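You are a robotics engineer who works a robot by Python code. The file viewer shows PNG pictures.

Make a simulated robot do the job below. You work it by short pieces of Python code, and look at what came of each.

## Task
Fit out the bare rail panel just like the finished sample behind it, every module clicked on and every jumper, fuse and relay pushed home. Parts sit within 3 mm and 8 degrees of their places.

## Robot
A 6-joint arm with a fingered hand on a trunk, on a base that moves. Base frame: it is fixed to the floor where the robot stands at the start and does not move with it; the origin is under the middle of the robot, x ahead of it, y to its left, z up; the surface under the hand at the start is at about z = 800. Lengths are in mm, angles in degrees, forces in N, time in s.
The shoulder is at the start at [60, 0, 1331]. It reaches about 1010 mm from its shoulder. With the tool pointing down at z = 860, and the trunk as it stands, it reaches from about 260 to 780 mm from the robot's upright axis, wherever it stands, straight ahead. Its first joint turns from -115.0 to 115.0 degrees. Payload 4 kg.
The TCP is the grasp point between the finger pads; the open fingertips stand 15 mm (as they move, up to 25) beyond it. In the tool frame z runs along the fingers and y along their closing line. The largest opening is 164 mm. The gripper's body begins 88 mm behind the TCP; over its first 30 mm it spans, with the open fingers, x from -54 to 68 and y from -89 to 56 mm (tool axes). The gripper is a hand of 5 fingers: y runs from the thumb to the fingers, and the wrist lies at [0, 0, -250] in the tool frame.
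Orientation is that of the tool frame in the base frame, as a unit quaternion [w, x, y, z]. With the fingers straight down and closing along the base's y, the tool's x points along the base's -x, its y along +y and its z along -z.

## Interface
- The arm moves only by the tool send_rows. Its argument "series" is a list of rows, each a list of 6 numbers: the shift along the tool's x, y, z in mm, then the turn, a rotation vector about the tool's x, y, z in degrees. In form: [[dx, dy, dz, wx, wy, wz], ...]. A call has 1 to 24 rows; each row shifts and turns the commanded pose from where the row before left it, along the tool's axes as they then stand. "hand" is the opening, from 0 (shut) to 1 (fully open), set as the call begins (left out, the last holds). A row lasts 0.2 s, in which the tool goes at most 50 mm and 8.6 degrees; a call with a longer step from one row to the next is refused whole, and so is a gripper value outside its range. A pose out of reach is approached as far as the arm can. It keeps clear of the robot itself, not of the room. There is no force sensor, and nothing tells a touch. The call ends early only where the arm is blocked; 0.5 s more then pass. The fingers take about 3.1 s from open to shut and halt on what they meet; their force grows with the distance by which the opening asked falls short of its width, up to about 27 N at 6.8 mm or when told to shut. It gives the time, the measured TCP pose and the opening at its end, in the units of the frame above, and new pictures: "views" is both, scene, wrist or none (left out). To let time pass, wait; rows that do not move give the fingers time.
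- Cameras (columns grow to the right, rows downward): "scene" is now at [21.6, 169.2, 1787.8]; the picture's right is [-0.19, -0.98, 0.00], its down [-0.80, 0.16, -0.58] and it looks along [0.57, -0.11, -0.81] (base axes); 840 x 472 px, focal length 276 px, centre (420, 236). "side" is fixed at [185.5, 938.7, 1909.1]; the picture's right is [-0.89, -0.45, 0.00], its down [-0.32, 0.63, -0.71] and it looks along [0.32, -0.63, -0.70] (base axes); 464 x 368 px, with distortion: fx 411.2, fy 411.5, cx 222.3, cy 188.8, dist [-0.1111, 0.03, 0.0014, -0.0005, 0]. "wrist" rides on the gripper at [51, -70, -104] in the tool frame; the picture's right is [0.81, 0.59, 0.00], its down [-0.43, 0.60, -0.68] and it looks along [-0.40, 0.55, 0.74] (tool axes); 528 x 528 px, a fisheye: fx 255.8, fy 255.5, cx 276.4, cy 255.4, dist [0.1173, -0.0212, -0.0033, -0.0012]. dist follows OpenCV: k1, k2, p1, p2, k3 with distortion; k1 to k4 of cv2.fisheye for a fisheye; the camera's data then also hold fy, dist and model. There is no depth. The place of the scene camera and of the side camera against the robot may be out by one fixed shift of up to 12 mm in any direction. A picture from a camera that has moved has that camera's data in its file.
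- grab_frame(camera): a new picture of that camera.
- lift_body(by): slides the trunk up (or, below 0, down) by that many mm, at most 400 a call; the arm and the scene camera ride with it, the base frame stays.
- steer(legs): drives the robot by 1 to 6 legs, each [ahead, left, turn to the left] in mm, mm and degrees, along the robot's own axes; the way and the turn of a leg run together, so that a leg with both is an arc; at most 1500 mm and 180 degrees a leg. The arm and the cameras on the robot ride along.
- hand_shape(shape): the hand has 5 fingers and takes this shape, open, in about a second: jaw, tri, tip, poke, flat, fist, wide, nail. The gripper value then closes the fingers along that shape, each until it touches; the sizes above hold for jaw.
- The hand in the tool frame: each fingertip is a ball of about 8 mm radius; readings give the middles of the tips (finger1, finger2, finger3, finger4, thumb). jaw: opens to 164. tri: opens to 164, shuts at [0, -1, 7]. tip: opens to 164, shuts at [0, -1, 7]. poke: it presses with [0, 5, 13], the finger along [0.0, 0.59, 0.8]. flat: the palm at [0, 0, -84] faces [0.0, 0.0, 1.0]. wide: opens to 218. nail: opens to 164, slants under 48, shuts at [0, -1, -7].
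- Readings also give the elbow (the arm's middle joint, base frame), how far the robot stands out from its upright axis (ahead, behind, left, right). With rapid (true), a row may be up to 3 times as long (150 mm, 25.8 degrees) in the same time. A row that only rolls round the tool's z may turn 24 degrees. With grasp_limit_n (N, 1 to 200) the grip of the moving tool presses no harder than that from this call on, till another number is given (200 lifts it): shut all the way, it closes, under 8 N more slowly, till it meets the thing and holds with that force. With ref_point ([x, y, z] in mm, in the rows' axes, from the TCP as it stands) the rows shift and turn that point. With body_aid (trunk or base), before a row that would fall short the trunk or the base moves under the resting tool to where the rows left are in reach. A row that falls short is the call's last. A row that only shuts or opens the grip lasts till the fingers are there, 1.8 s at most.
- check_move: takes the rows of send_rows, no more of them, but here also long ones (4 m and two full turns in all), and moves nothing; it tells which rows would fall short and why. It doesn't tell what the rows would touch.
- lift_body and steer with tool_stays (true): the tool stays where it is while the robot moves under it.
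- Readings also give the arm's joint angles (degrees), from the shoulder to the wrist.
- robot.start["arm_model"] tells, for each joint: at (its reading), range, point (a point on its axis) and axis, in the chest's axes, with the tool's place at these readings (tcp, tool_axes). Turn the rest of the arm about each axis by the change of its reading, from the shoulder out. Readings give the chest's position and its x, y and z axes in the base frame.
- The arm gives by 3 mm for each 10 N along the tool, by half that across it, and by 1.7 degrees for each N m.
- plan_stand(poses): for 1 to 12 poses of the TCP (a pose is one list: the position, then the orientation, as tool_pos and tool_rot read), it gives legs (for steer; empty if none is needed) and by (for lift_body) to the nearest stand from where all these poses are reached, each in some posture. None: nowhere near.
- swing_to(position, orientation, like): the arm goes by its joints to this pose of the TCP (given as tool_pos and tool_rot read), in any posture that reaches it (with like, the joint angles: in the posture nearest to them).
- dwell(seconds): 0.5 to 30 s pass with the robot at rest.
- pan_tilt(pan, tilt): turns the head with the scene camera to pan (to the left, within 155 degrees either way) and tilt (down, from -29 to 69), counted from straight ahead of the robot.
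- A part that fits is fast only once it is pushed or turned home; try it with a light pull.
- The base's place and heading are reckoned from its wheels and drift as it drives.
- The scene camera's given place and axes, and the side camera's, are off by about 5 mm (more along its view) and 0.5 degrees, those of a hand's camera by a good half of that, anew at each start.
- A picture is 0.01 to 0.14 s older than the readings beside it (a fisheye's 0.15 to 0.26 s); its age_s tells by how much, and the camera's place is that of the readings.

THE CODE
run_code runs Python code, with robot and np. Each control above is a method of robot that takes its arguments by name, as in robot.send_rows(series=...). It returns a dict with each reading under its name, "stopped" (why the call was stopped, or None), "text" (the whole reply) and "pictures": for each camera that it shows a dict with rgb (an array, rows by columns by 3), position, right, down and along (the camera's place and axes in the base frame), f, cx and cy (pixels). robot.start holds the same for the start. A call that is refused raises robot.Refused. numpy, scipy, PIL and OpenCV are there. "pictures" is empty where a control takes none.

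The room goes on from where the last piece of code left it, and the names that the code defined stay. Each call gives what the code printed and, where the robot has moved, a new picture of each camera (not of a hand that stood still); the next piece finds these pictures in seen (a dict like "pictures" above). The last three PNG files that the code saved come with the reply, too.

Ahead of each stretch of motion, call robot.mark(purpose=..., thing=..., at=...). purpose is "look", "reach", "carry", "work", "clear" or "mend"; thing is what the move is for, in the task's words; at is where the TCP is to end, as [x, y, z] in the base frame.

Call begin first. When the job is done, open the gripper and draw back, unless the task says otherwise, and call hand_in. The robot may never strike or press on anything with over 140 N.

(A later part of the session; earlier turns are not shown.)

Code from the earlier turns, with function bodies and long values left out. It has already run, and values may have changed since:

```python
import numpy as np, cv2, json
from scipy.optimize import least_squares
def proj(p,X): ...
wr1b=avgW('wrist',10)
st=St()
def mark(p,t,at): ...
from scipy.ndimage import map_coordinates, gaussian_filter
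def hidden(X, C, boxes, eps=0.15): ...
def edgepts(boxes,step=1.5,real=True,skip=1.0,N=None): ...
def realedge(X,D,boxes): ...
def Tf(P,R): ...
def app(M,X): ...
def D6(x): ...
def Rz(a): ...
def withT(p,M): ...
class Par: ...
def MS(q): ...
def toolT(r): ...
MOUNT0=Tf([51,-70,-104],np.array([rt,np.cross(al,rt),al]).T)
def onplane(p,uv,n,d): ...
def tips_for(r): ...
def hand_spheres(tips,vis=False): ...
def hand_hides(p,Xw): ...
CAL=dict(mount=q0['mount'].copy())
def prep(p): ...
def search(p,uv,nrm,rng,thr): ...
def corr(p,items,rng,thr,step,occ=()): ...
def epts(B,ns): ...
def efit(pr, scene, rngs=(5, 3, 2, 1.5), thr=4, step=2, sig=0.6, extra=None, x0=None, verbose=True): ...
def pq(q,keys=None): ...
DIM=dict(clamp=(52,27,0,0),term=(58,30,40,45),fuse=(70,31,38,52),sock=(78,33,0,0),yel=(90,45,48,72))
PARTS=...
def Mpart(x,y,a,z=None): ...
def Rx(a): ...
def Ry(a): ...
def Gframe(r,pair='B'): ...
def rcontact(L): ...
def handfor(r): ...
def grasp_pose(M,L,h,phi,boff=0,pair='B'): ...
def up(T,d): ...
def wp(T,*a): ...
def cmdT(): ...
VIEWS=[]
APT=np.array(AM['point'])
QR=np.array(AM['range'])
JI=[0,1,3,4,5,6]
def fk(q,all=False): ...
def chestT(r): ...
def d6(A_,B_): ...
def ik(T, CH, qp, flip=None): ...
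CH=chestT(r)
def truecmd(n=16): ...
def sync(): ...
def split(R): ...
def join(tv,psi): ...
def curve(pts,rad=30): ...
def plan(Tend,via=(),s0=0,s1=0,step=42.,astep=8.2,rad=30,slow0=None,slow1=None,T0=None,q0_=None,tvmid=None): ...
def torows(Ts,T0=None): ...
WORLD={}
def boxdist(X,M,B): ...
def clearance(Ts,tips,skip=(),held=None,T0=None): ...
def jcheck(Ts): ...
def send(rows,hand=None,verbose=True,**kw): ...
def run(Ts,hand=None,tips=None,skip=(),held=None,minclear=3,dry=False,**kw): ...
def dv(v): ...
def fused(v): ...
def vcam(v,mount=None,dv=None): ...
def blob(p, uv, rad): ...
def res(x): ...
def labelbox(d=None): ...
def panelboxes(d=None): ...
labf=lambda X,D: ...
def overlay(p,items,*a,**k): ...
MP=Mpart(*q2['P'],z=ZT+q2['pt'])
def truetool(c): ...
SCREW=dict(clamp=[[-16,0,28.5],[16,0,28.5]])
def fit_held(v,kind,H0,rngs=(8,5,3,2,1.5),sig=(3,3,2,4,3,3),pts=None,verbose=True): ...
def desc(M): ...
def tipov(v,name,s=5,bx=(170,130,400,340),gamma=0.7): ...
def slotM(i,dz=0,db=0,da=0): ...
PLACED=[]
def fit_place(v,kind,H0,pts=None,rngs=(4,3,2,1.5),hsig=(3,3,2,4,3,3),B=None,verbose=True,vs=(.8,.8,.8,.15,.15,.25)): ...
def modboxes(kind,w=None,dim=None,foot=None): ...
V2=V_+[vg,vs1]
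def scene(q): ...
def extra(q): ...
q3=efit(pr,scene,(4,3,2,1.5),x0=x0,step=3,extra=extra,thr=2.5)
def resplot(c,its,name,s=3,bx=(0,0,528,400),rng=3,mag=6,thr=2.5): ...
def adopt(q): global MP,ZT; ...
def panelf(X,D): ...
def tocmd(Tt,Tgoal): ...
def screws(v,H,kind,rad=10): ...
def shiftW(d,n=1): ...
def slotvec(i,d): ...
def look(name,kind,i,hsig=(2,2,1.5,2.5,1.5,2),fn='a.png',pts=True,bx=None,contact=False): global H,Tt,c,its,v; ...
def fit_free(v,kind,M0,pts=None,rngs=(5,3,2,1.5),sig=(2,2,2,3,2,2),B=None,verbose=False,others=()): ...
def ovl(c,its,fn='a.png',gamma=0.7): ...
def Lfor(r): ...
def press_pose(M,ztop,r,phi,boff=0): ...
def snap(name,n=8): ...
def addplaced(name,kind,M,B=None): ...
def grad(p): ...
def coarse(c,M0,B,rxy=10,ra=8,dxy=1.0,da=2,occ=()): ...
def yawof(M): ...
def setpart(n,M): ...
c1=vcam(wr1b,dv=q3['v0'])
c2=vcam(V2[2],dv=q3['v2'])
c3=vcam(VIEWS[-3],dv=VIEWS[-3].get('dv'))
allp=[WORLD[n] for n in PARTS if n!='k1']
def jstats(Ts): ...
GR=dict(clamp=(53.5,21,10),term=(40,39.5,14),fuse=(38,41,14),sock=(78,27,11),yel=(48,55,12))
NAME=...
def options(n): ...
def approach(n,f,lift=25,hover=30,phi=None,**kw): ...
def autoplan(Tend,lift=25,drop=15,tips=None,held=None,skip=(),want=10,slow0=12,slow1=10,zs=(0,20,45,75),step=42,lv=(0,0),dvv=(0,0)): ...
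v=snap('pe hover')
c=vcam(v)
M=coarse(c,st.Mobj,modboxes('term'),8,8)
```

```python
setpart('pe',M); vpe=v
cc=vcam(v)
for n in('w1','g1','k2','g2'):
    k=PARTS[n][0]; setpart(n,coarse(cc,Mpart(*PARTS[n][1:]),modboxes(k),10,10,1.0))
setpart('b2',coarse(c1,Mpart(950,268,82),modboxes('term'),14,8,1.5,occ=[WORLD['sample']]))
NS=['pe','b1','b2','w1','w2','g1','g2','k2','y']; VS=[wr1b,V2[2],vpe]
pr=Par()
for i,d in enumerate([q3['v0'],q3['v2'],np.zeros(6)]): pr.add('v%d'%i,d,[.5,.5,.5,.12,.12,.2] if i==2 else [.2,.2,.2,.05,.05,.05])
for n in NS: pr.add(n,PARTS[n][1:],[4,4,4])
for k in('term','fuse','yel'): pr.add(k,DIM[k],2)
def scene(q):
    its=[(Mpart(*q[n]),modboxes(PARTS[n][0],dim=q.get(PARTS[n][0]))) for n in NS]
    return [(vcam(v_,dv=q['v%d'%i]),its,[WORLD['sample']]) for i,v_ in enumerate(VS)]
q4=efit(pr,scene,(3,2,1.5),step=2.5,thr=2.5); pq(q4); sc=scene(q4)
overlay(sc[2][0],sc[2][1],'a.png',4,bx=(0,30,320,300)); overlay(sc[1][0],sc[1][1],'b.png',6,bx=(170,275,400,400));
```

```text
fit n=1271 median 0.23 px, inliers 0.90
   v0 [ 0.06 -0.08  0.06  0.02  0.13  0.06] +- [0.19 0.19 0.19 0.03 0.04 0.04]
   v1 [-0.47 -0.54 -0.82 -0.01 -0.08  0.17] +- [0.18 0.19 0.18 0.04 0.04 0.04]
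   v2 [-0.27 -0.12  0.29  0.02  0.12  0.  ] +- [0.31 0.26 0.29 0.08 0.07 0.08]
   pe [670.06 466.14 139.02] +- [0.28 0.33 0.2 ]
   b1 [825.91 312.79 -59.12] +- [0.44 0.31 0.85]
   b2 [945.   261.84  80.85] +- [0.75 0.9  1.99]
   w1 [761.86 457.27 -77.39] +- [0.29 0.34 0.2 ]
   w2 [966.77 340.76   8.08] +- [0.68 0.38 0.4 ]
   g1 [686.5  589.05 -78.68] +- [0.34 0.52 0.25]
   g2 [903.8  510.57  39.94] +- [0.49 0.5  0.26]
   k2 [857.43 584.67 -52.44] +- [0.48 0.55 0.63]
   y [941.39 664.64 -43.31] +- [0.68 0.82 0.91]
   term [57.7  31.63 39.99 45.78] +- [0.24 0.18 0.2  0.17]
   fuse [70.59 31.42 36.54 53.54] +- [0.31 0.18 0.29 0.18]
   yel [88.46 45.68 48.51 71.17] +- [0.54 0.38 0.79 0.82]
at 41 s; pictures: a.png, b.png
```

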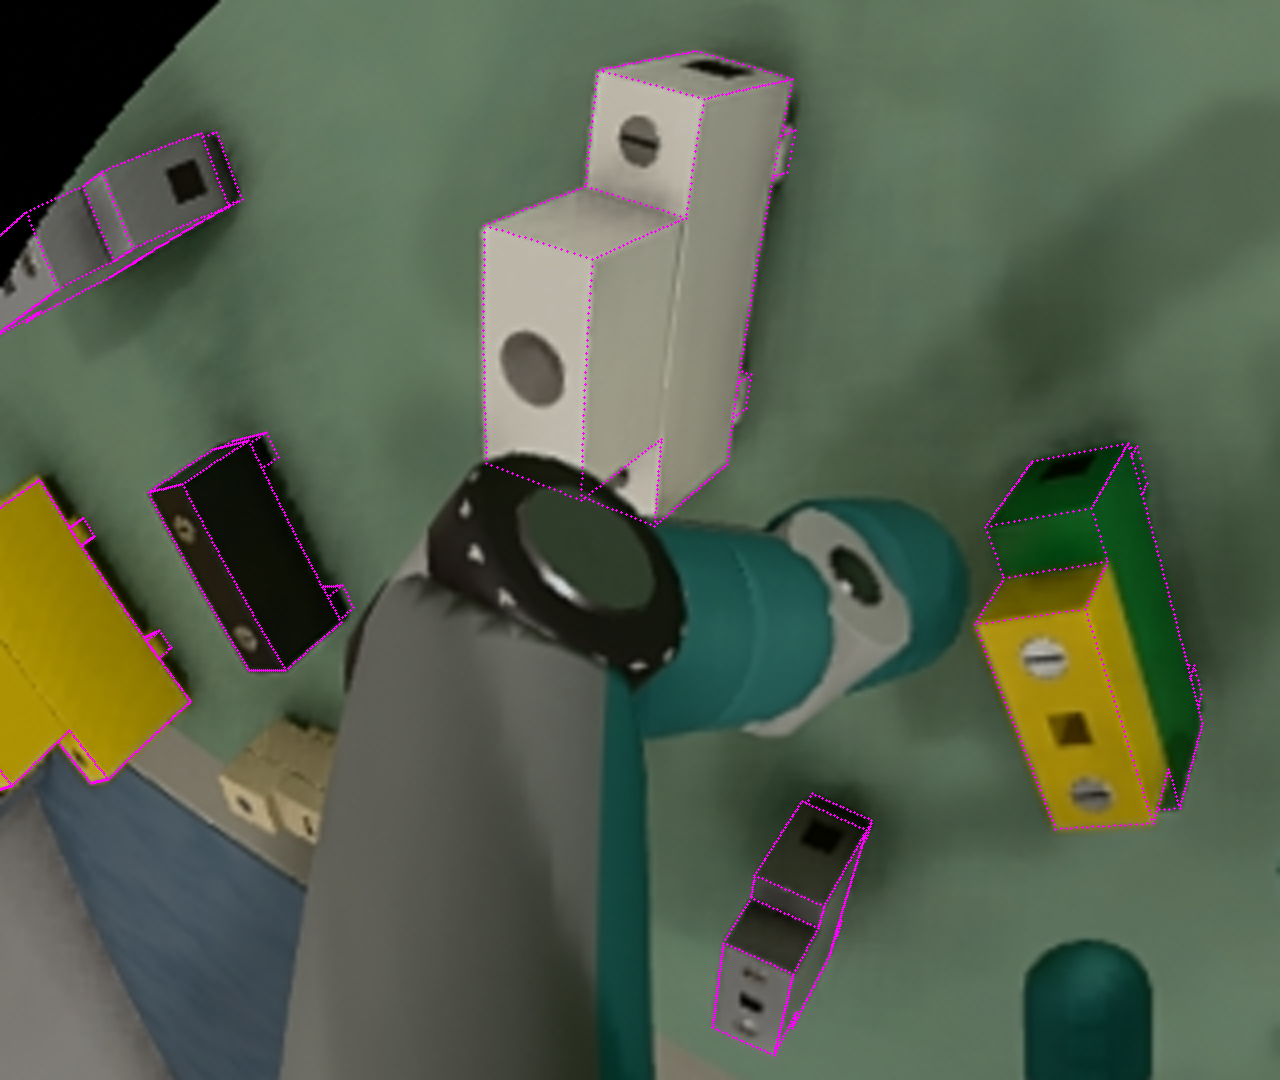

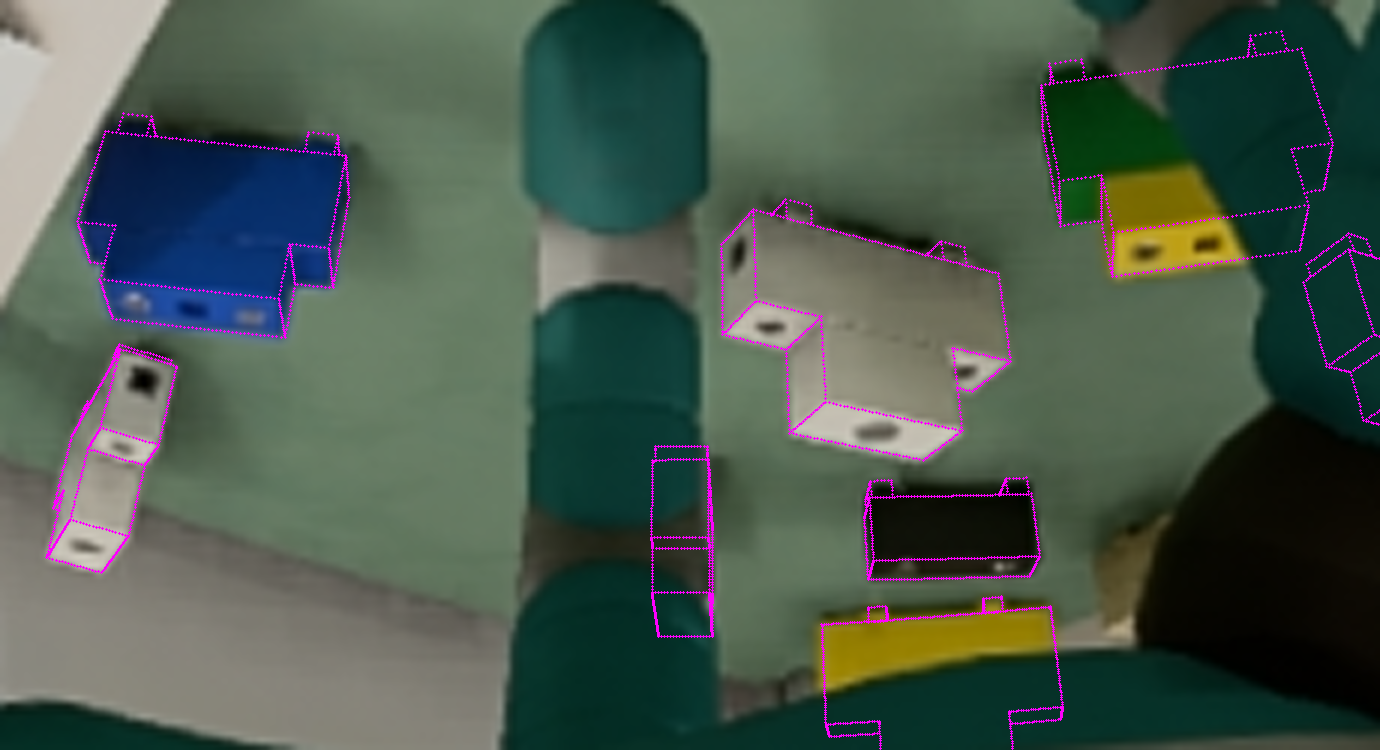

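```python
DIM.update(term=(57.8,31.7,40,45.8),fuse=(70.5,31.6,36.3,53.6),yel=(88.5,45.7,48.3,71.5))
for n in NS: setpart(n,Mpart(*q4[n]))
GR.update(term=(40,40.5,14),fuse=(36.3,41,14),yel=(48.3,55,12))
SCREW.update(term=[[-13.1,0,46.3],[13.1,0,46.3]])
def grab(M,Tt,lim=5,short=4,boff=0):
    n=st.obj; k=PARTS[n][0]; Tg=grasp_pose(M,*st.gr,boff=boff); Tc=tocmd(Tt,Tg); dd=d6(cmdT(),Tc); print('to grasp',np.round(dd,1)); assert np.abs(dd[3:]).max()<15
    hgt=st.P[2]-Tc[2,3]
    run(plan(Tc,via=[Tc[:3,3]+[0,0,hgt*0.6]],step=15,slow1=5,s1=hgt*0.4),minclear=-0.5)
    r=send([[0]*6]*2,hand=handfor(rcontact(st.gr[0])-short),grasp_limit_n=lim); print(r['fingertips'])
    st.H0=np.linalg.inv(Tg)@M; st.M=M; return r
st.gr=GR['term']; Tt=truetool(sc[2][0]); M=Mpart(*q4['pe'])
grab(M,Tt,lim=5)
v=snap('pe gripped',4); H=fit_held(v,'term',st.H0,(3,2,1.5),pts=None); c=vcam(v); ovl(c,[(truetool(c)@H,modboxes('term'))]); tipov(v,'b.png')
print(np.round(app(np.linalg.inv(H),np.array(st.r['fingertips'])),1).tolist())
```

```text
to grasp [ 5.3  5.2 28.2  0.8  0.2  3. ]
3 rows; jmargin [102, 56, 15, 51, 72, 58] maxstep [1, 3, 1, 16, 1, 13] min|q6| 9 end [-10, 41, 131, 113, 9, 101] 
  clear [(3.2, 'pe', 'f3', '9/9'), (22.0, 'table', 'f2', '9/9'), (41.3, 'w1', 'th', '9/9'), (52.9, 'g1', 'f4', '9/9')]
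t 42.2 cmd [663.7 459.1 844.8] err [ 1.  -1.1  0.5] rot [-0.23  0.13  0.01] grip 58.1 chest z 1241.2
t 43.7 cmd [663.7 459.1 844.8] err [ 0.6 -1.   0.8] rot [-0.15  0.22 -0.13] grip 43.6 chest z 1241.2
[[99.5, -31.8, -0.8], [15.3, 19.7, 5.2], [-18.2, 24.7, 6.3], [-99.9, -31.9, -1.0], [-0.5, -27.3, 5.8]]
fit n=200 median 0.30 px, inliers 0.83
   h [ 0.23  1.01  0.16 -0.44  0.78 -0.59] +- [0.17 0.13 0.23 0.16 0.23 0.15]
[[-62.2, 91.2, 24.6], [13.3, 28.2, 34.8], [28.6, -1.4, 41.1], [0.6, -92.5, 70.1], [-26.3, -1.1, 40.6]]
at 44 s; pictures: scene, wrist, side, a.png, b.png
```

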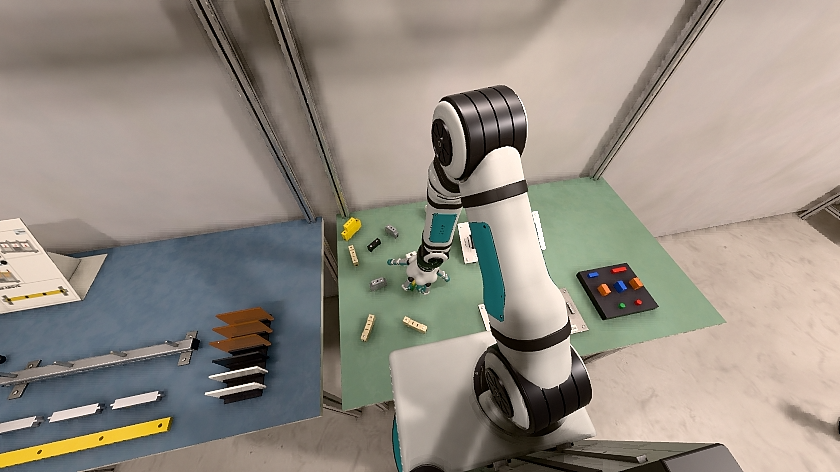

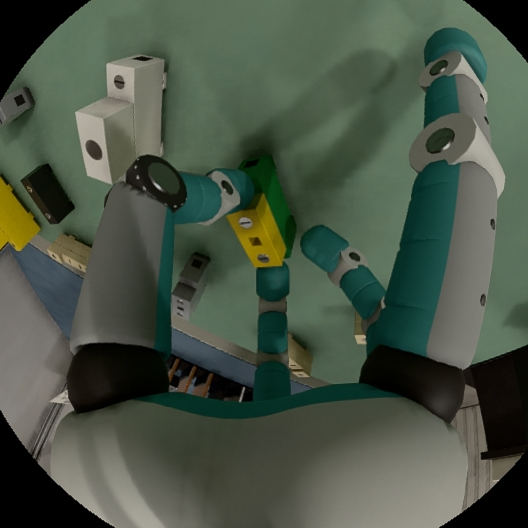

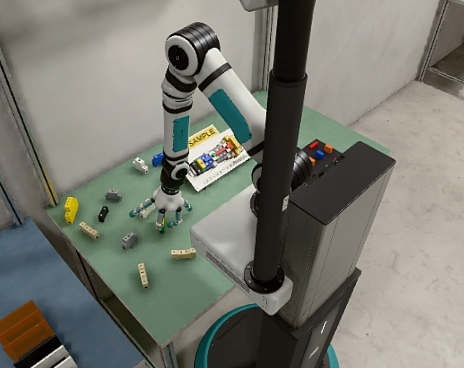

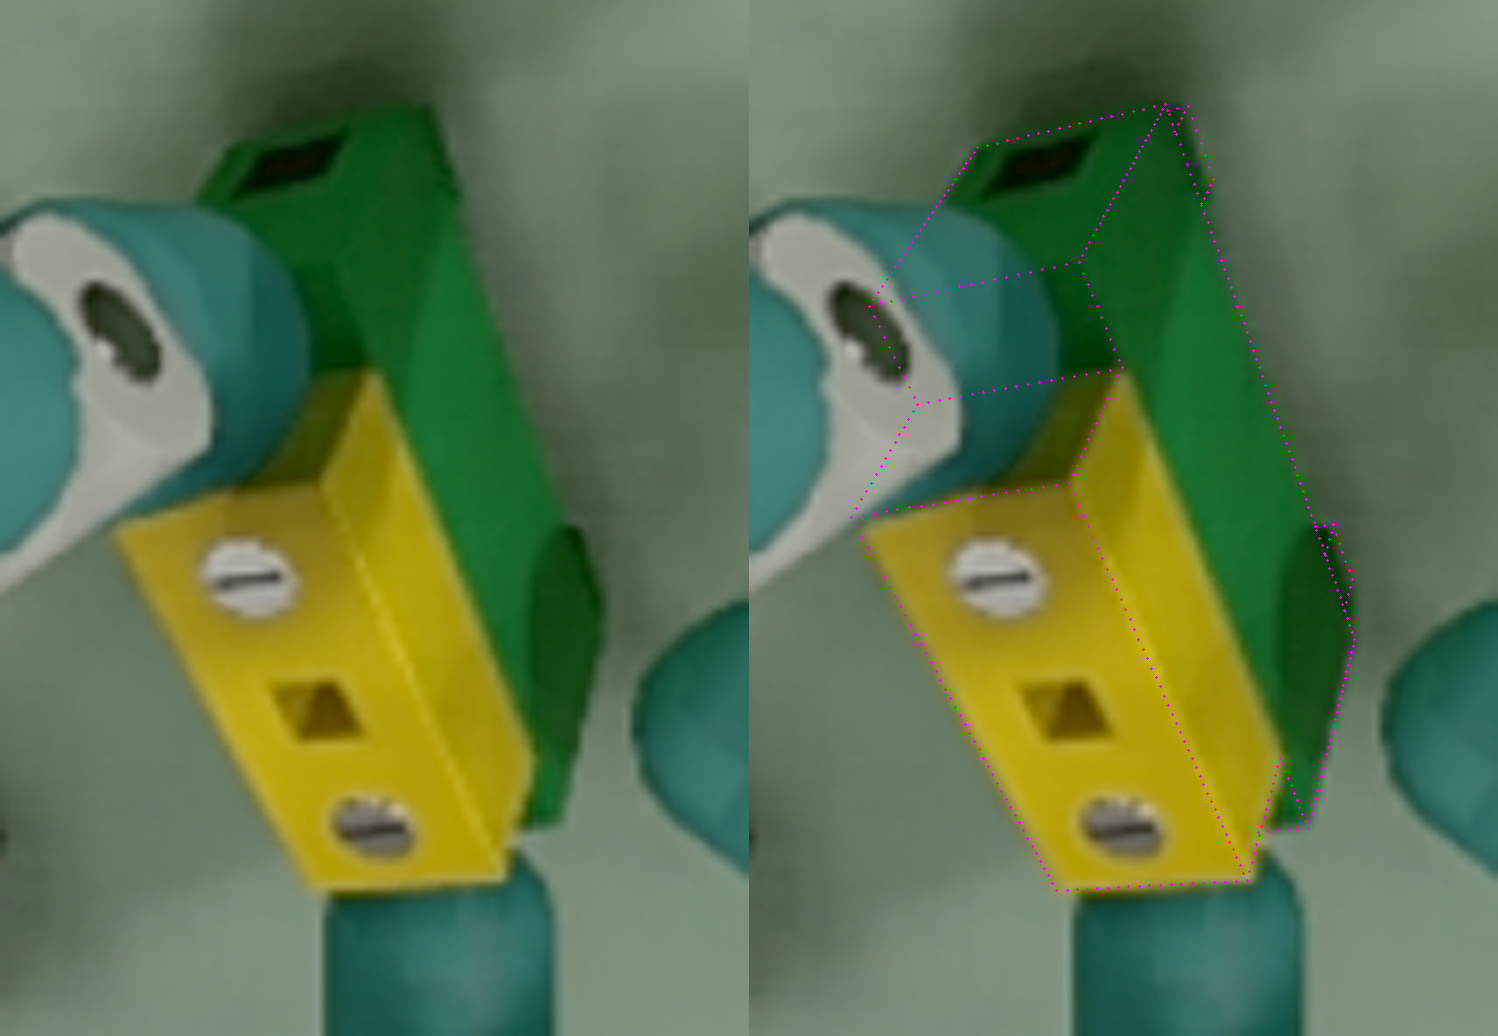

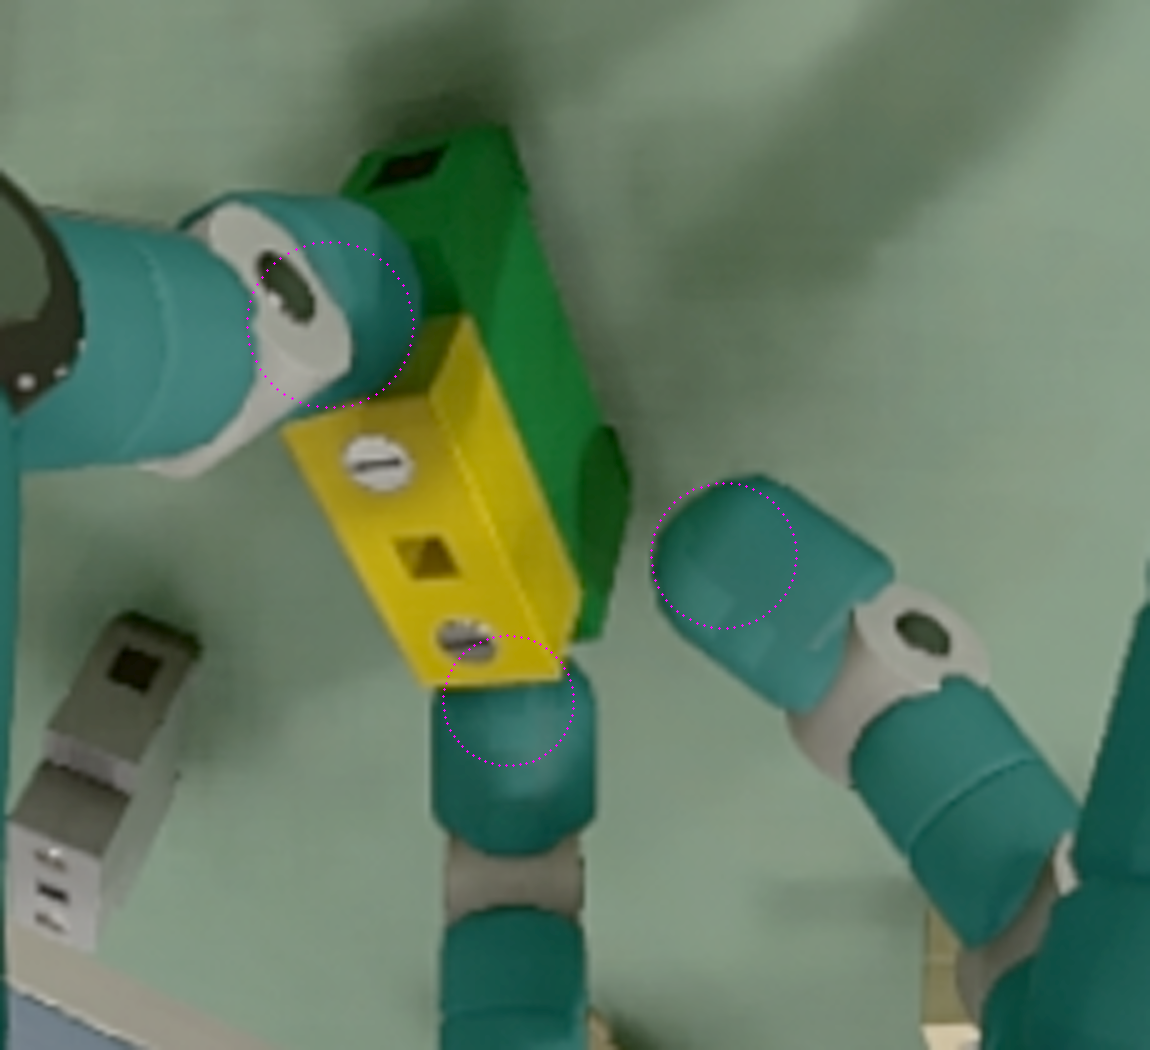

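```python
def fit_place(v,kind,H0,pts=None,rngs=(4,3,2,1.5),hsig=(3,3,2,4,3,3),B=None,verbose=True,vs=(1,1,1,.2,.2,.25)):
    pr=Par(); pr.add('v',np.zeros(6),vs); pr.add('h',np.zeros(6),hsig); B=modboxes(kind) if B is None else B
    off=Tf([0,0,GR[kind][1] if kind in GR else 0],np.eye(3)); offi=np.linalg.inv(off); Hq=lambda q:H0@off@D6(q['h'])@offi
    fixed=[(MP,panelboxes(),panelf),(MP,labelbox(),labf)]+[(p[2],p[3]) for p in PLACED]
    def scene(q):
        c=vcam(v,dv=q['v']); return [(c,[(truetool(c)@Hq(q),B)]+fixed,[])]
    ct=withT(v,MOUNT0@D6(CAL['mount'])); x0=np.zeros(12); ex=None
    if pts is not None:
        ex=lambda q:(proj(ct,app(Hq(q),np.array(SCREW[kind])))-pts).ravel()/0.3
        x0[6:]=least_squares(lambda x:np.r_[ex(dict(h=x)),x/np.array(hsig)],np.zeros(6)).x
    q=efit(pr,scene,rngs,thr=2.5,step=2.5,extra=ex,x0=x0,verbose=True)
    print('  dv',np.round(q['v'],2),'dh',np.round(q['h'],2))
    c,its,_=scene(q)[0]; v['dv']=q['v']; v['H']=Hq(q); v['kind']=kind
    return Hq(q),truetool(c),c,its
def carry(i,dz=9,db=3.5,lift=25,drop=22,dvv=(0,-6),**kw):
    global H
    n=st.obj; k=PARTS[n][0]; WORLD.pop(n,None); B=modboxes(k); Hi=np.linalg.inv(H)
    mark('carry',NAME[n[0]],(slotM(i)@Hi)[:3,3])
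    Ts=autoplan(slotM(i,dz=dz,db=db)@Hi,lift=lift,drop=drop,held=(H,B),slow0=10,slow1=7,step=36,dvv=dvv,**kw)
    r=run(Ts,held=(H,B),minclear=0); print(r['fingertips'])
carry(2,lift=18)
look('pe over slot','term',2,hsig=(2,2,.7,3,1,2),pts=False)
```

```text
plan (20, 45, 0, 1) mid clearance 13.3
13 rows; jmargin [65, 46, 3, 61, 62, 50] maxstep [6, 4, 2, 17, 2, 11] min|q6| 9 end [46, 35, 142, 35, 15, 81] 
  clear [(3.7, 'panel', 'held', '39/39'), (4.2, 'k1', 'held', '39/39'), (4.5, 'table', 'held', '1/39'), (35.5, 'platform', 'palm', '33/39')]
t 47.6 cmd [473.3 197.4 862.9] err [ 1.9 -1.6  1.1] rot [-0.16 -0.11 -0.01] grip 39.7 chest z 1241.3
[[92.8, -30.1, 3.2], [14.2, 19.2, 4.9], [-15.2, 24.1, 6.0], [-93.4, -30.0, 2.0], [-0.3, -25.6, 6.1]]
vs cmd: reading [ 1.81 -1.42 -1.5   0.05  0.18 -0.01] cam [ 0.76 -0.28 -0.94 -0.13  0.08  0.12]
fit n=647 median 0.17 px, inliers 0.93
  dv [-0.08  2.04  0.08  0.17 -0.01  0.03] dh [ 0.54  0.85 -0.17 -1.63  0.68 -0.08]
module vs slot [ 1.2   4.47  9.21 -1.57  0.82 -0.19]  tool true-cmd [-1.28 -1.22  0.37]
tips in module [[-58.9, 84.2, 23.9], [12.7, 26.4, 36.4], [26.6, 0.5, 41.2], [-0.3, -88.1, 63.2], [-25.3, -1.3, 40.0]]
at 48 s; pictures: scene, wrist, side, a.png
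```

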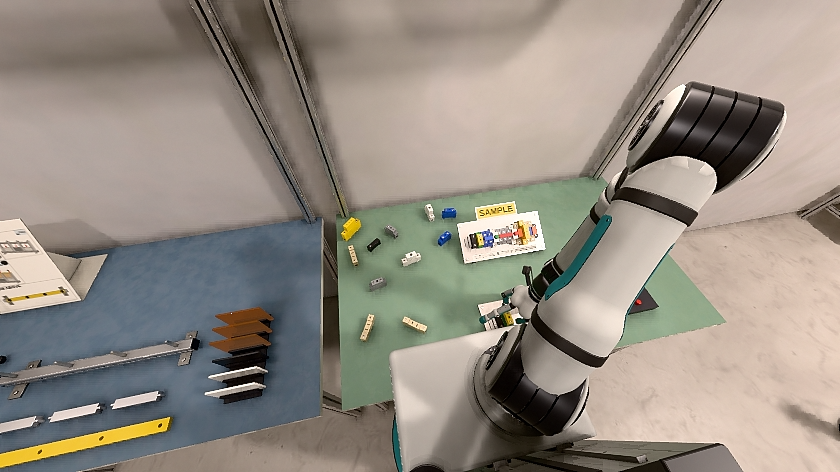

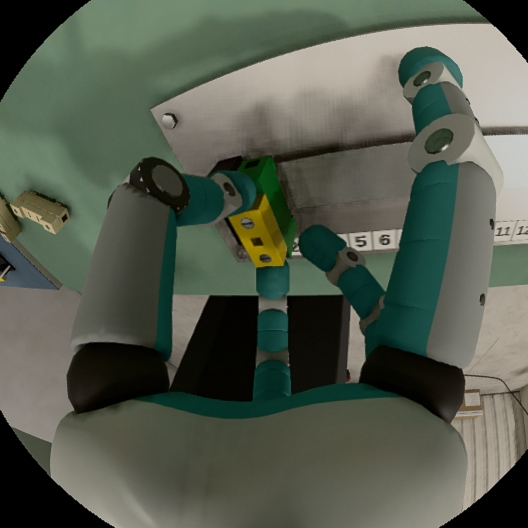

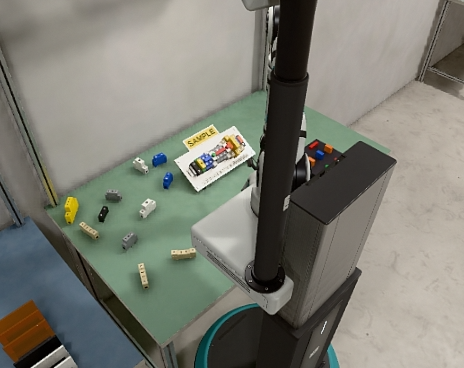

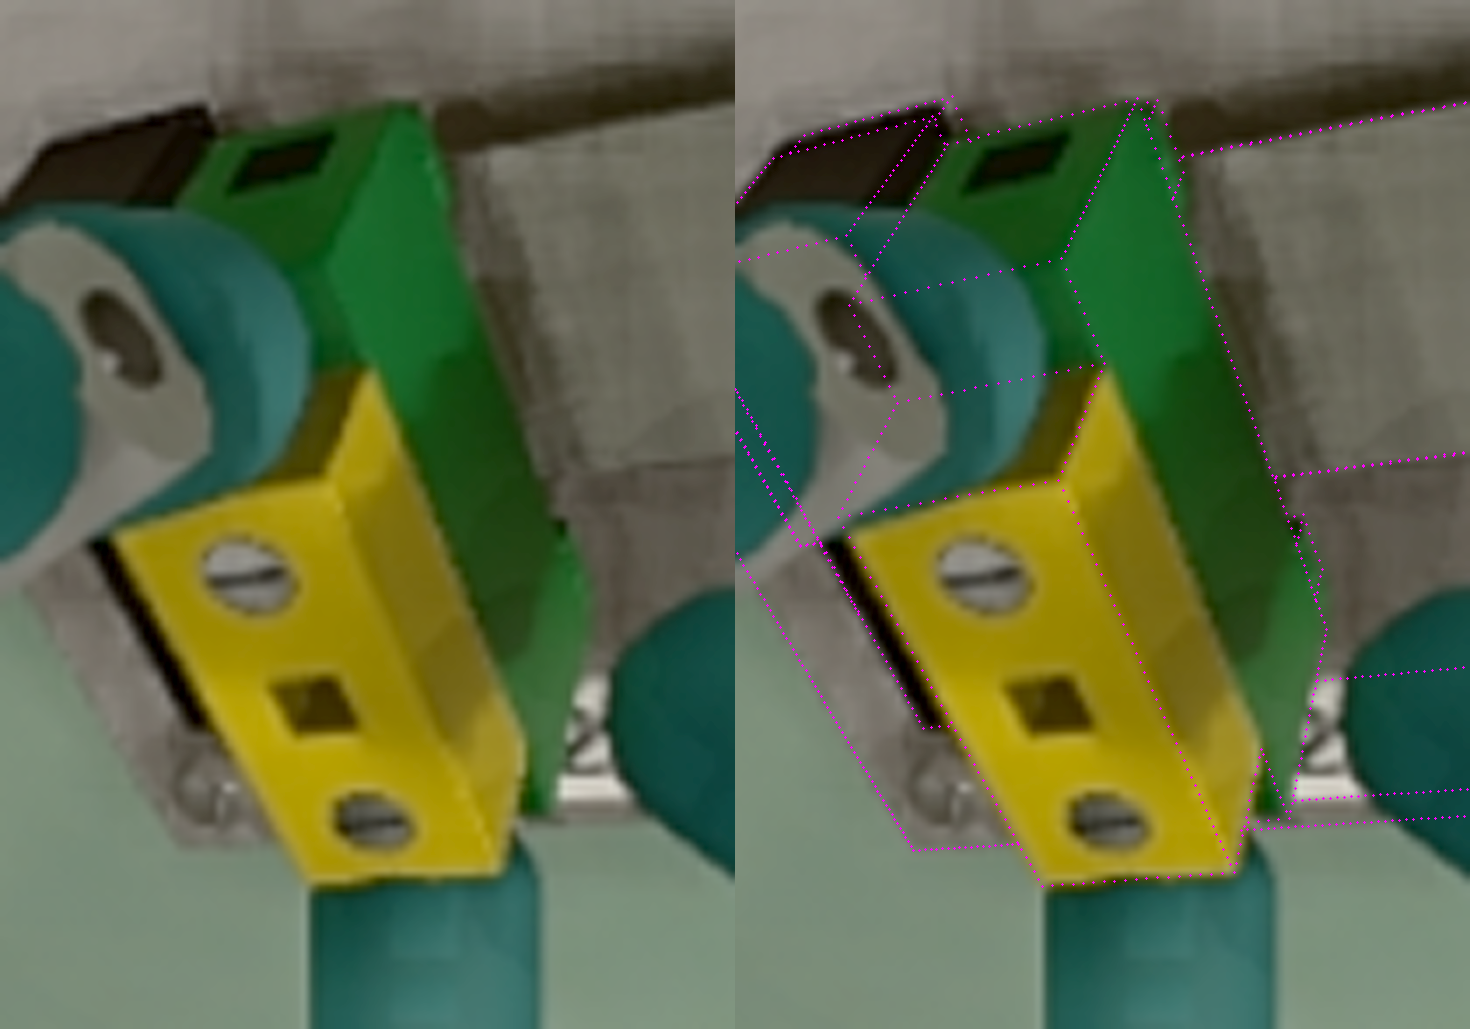

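```python
def setdown(i,dz=3.2,db=0.3,da=0):
    Hi=np.linalg.inv(H); cur=d6(slotM(i),Tt@H); z1=max(7.0,cur[2]-1.5)
    Ts=[tocmd(Tt,slotM(i,dz=z,db=b,da=da)@Hi) for z,b in((z1,db+0.8),(6.3,db+0.2),(dz+1.3,db),(dz,db))]
    return run(Ts,minclear=-2,held=(H,modboxes(PARTS[st.obj][0])))
setdown(2)
look('pe set','term',2,hsig=(1.5,1.5,.7,2,1,1.5),pts=False)
```

```text
4 rows; jmargin [68, 53, 4, 129, 67, 88] maxstep [2, 0, 0, 1, 2, 3] min|q6| 13 end [44, 36, 143, 35, 13, 83] 
  clear [(0.0, 'k1', 'held', '6/12'), (0.3, 'panel', 'held', '7/12'), (11.9, 'table', 'held', '12/12'), (46.2, 'platform', 'palm', '1/12')]
t 48.6 cmd [475.1 202.8 857.1] err [-0.6 -1.1  2.8] rot [-0.09 -0.07 -0.25] grip 40.2 chest z 1241.4
vs cmd: reading [ 0.22  0.77 -2.95  0.09  0.12  0.23] cam [-2.02 -0.35 -3.67  0.14 -0.08  0.11]
fit n=620 median 0.17 px, inliers 0.92
  dv [ 0.06  0.75 -1.34  0.24  0.04  0.03] dh [-0.3   0.06 -0.07  2.43 -0.33  0.6 ]
module vs slot [-0.59  1.28  6.03  2.33 -0.18  0.45]  tool true-cmd [-0.87 -0.52  3.22]
tips in module [[-57.8, 84.0, 20.8], [13.2, 26.0, 35.3], [26.9, 0.1, 41.1], [-0.8, -87.1, 67.0], [-26.8, -1.5, 40.8]]
at 49 s; pictures: scene, wrist, side, a.png
```

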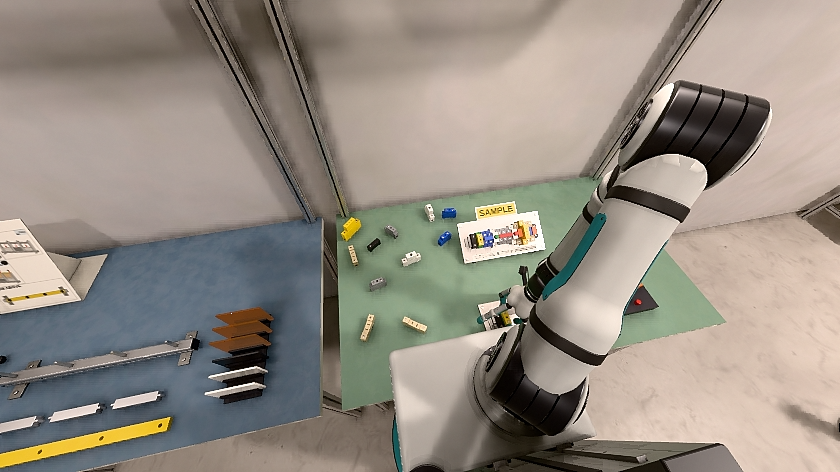

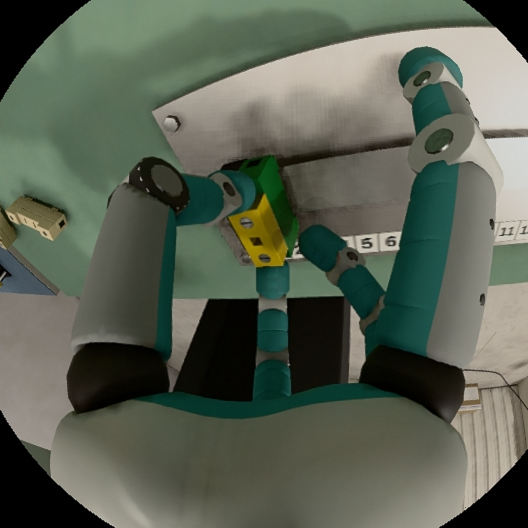

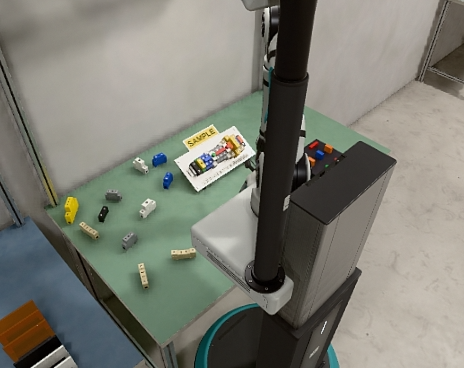

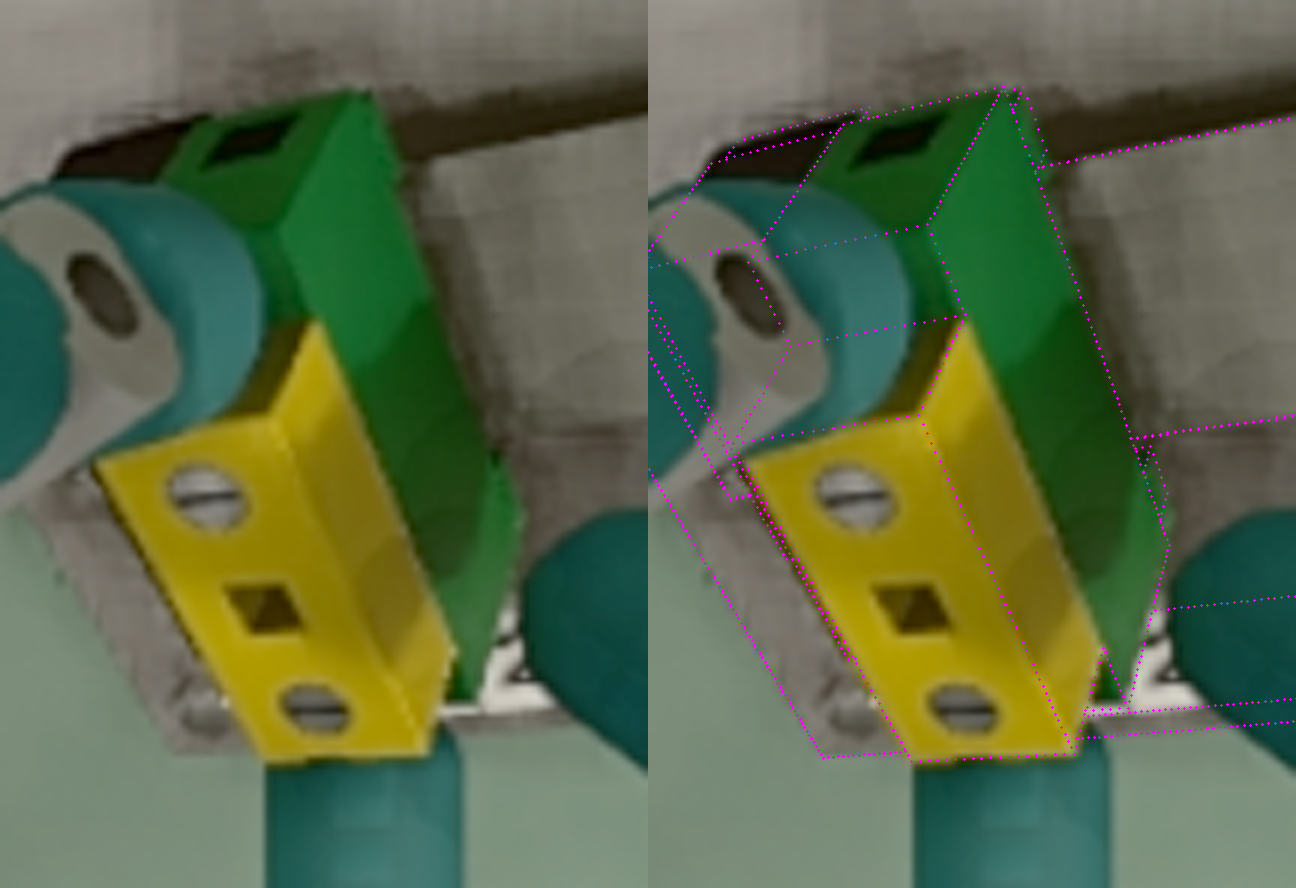

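```python
mark('work','green-yellow terminal',st.P+[0,0,-9])
r=run(shiftW(slotvec(2,[0.4,0.6,-4]),2),minclear=-3)
look('pe set2','term',2,hsig=(1.5,1.5,1,2,1,1.5),pts=False,contact=True)
```

```text
2 rows; jmargin [68, 55, 4, 128, 68, 90] maxstep [0, 1, 0, 1, 1, 1] min|q6| 13 end [44, 37, 142, 36, 13, 81] 
  clear [(5.7, 'k1', 'th', '6/6'), (16.5, 'panel', 'f1', '6/6'), (23.7, 'table', 'f1', '6/6'), (51.4, 'platform', 'palm', '1/6')]
t 49.2 cmd [474.7 202.2 853.1] err [ 0.4 -2.3  4.1] rot [ 0.16 -0.08 -0.09] grip 40.7 chest z 1241.3
vs cmd: reading [ 1.38  0.2  -4.5   0.15 -0.13  0.07] cam [ 0.38  0.31 -3.4   0.24 -0.15  0.25]
fit n=664 median 0.18 px, inliers 0.95
  dv [-1.37  0.53 -0.53  0.26  0.02  0.07] dh [-0.77  0.05  0.6  -0.49 -0.55  0.02]
module vs slot [-0.7   1.61  3.88  1.64 -0.69  0.4 ]  tool true-cmd [-0.77 -0.71  4.45]
tips in module [[-57.2, 84.1, 21.5], [13.9, 26.0, 34.8], [25.1, -1.6, 40.6], [0.2, -87.4, 65.7], [-26.1, -1.5, 40.5]]
at 49 s; pictures: scene, wrist, side, a.png
```

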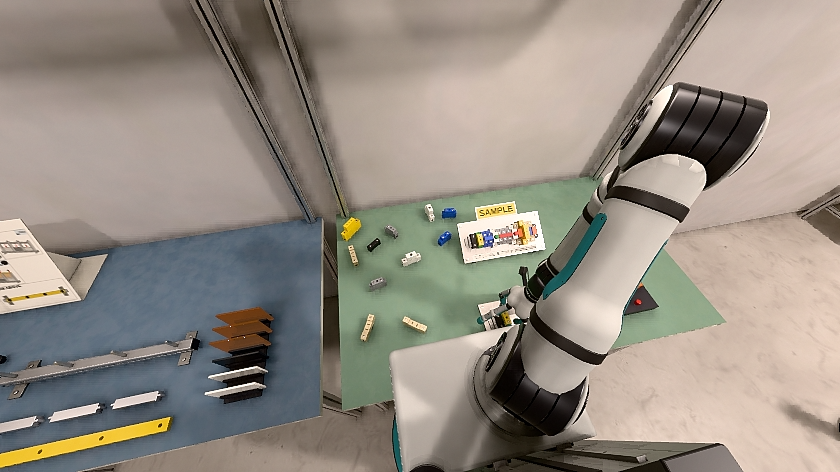

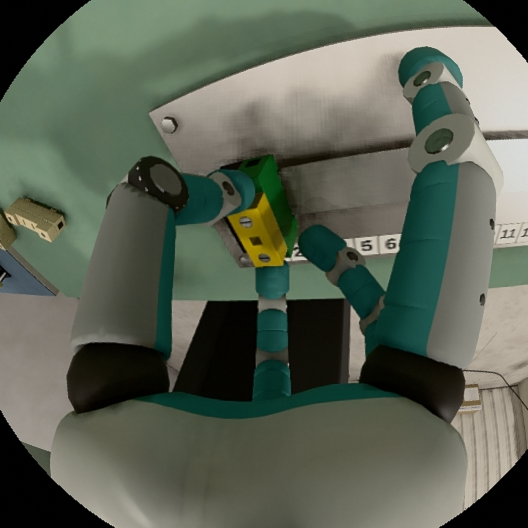

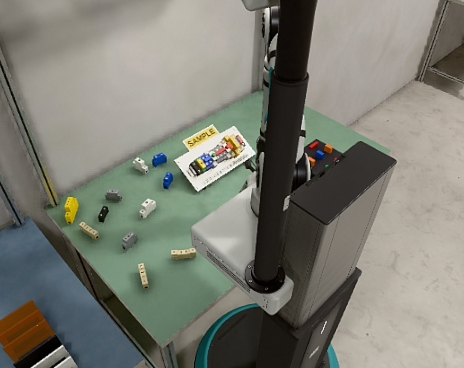

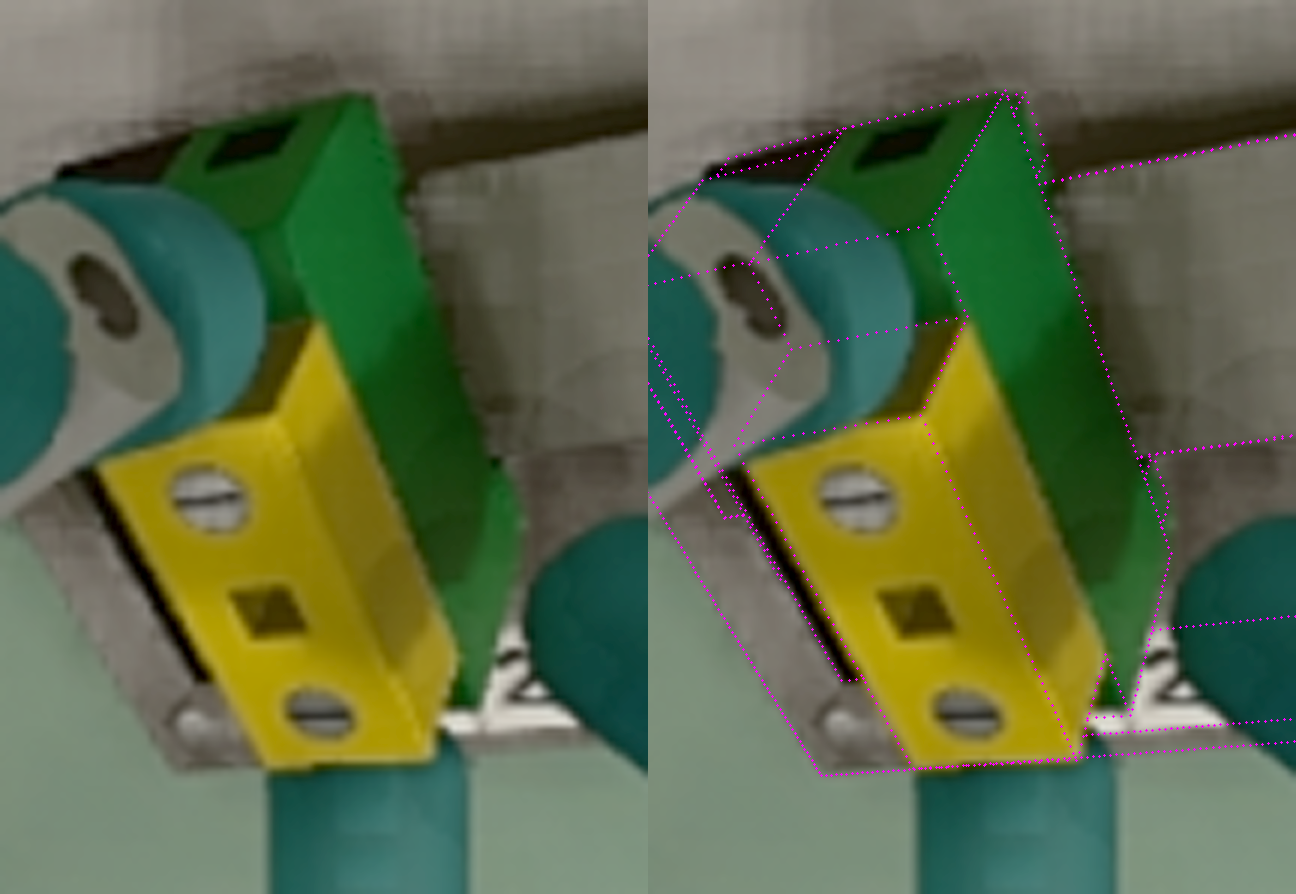

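```python
r=run(shiftW(slotvec(2,[0.3,-0.6,-7]),3),minclear=-3); print(r['fingertips'])
look('pe press','term',2,hsig=(1.5,1.5,2,3,1,1.5),pts=False,contact=True)
```

```text
3 rows; jmargin [68, 56, 5, 125, 69, 92] maxstep [0, 2, 0, 2, 1, 2] min|q6| 12 end [44, 38, 142, 39, 12, 78] 
  clear [(0.2, 'k1', 'th', '9/9'), (9.5, 'panel', 'f1', '9/9'), (16.7, 'table', 'f1', '9/9'), (53.9, 'platform', 'palm', '1/9')]
t 50.2 cmd [474.4 202.8 846.1] err [ 0.7 -1.8  9. ] rot [ 0.16 -0.58 -0.31] grip 42.3 chest z 1243.0
[[92.8, -30.1, 3.2], [14.2, 19.2, 4.9], [-16.1, 23.4, 6.3], [-93.4, -30.0, 2.0], [0.9, -25.4, 4.3]]
vs cmd: reading [ 0.03 -0.45 -9.21  0.65  0.03  0.17] cam [ 0.05 -1.   -8.98  0.61  0.01  0.16]
fit n=656 median 0.16 px, inliers 0.93
  dv [-0.05  0.99  0.3   0.1  -0.12  0.01] dh [ 1.18  0.55  0.23 -1.96  0.7  -0.  ]
module vs slot [-0.7   1.29  1.25 -0.39  0.27  0.39]  tool true-cmd [-0.   -1.89  8.58]
tips in module [[-58.1, 84.2, 23.4], [12.8, 25.6, 35.6], [26.1, -1.6, 40.2], [-1.3, -88.8, 62.4], [-25.6, -0.1, 40.8]]
at 50 s; pictures: scene, wrist, side, a.png
```

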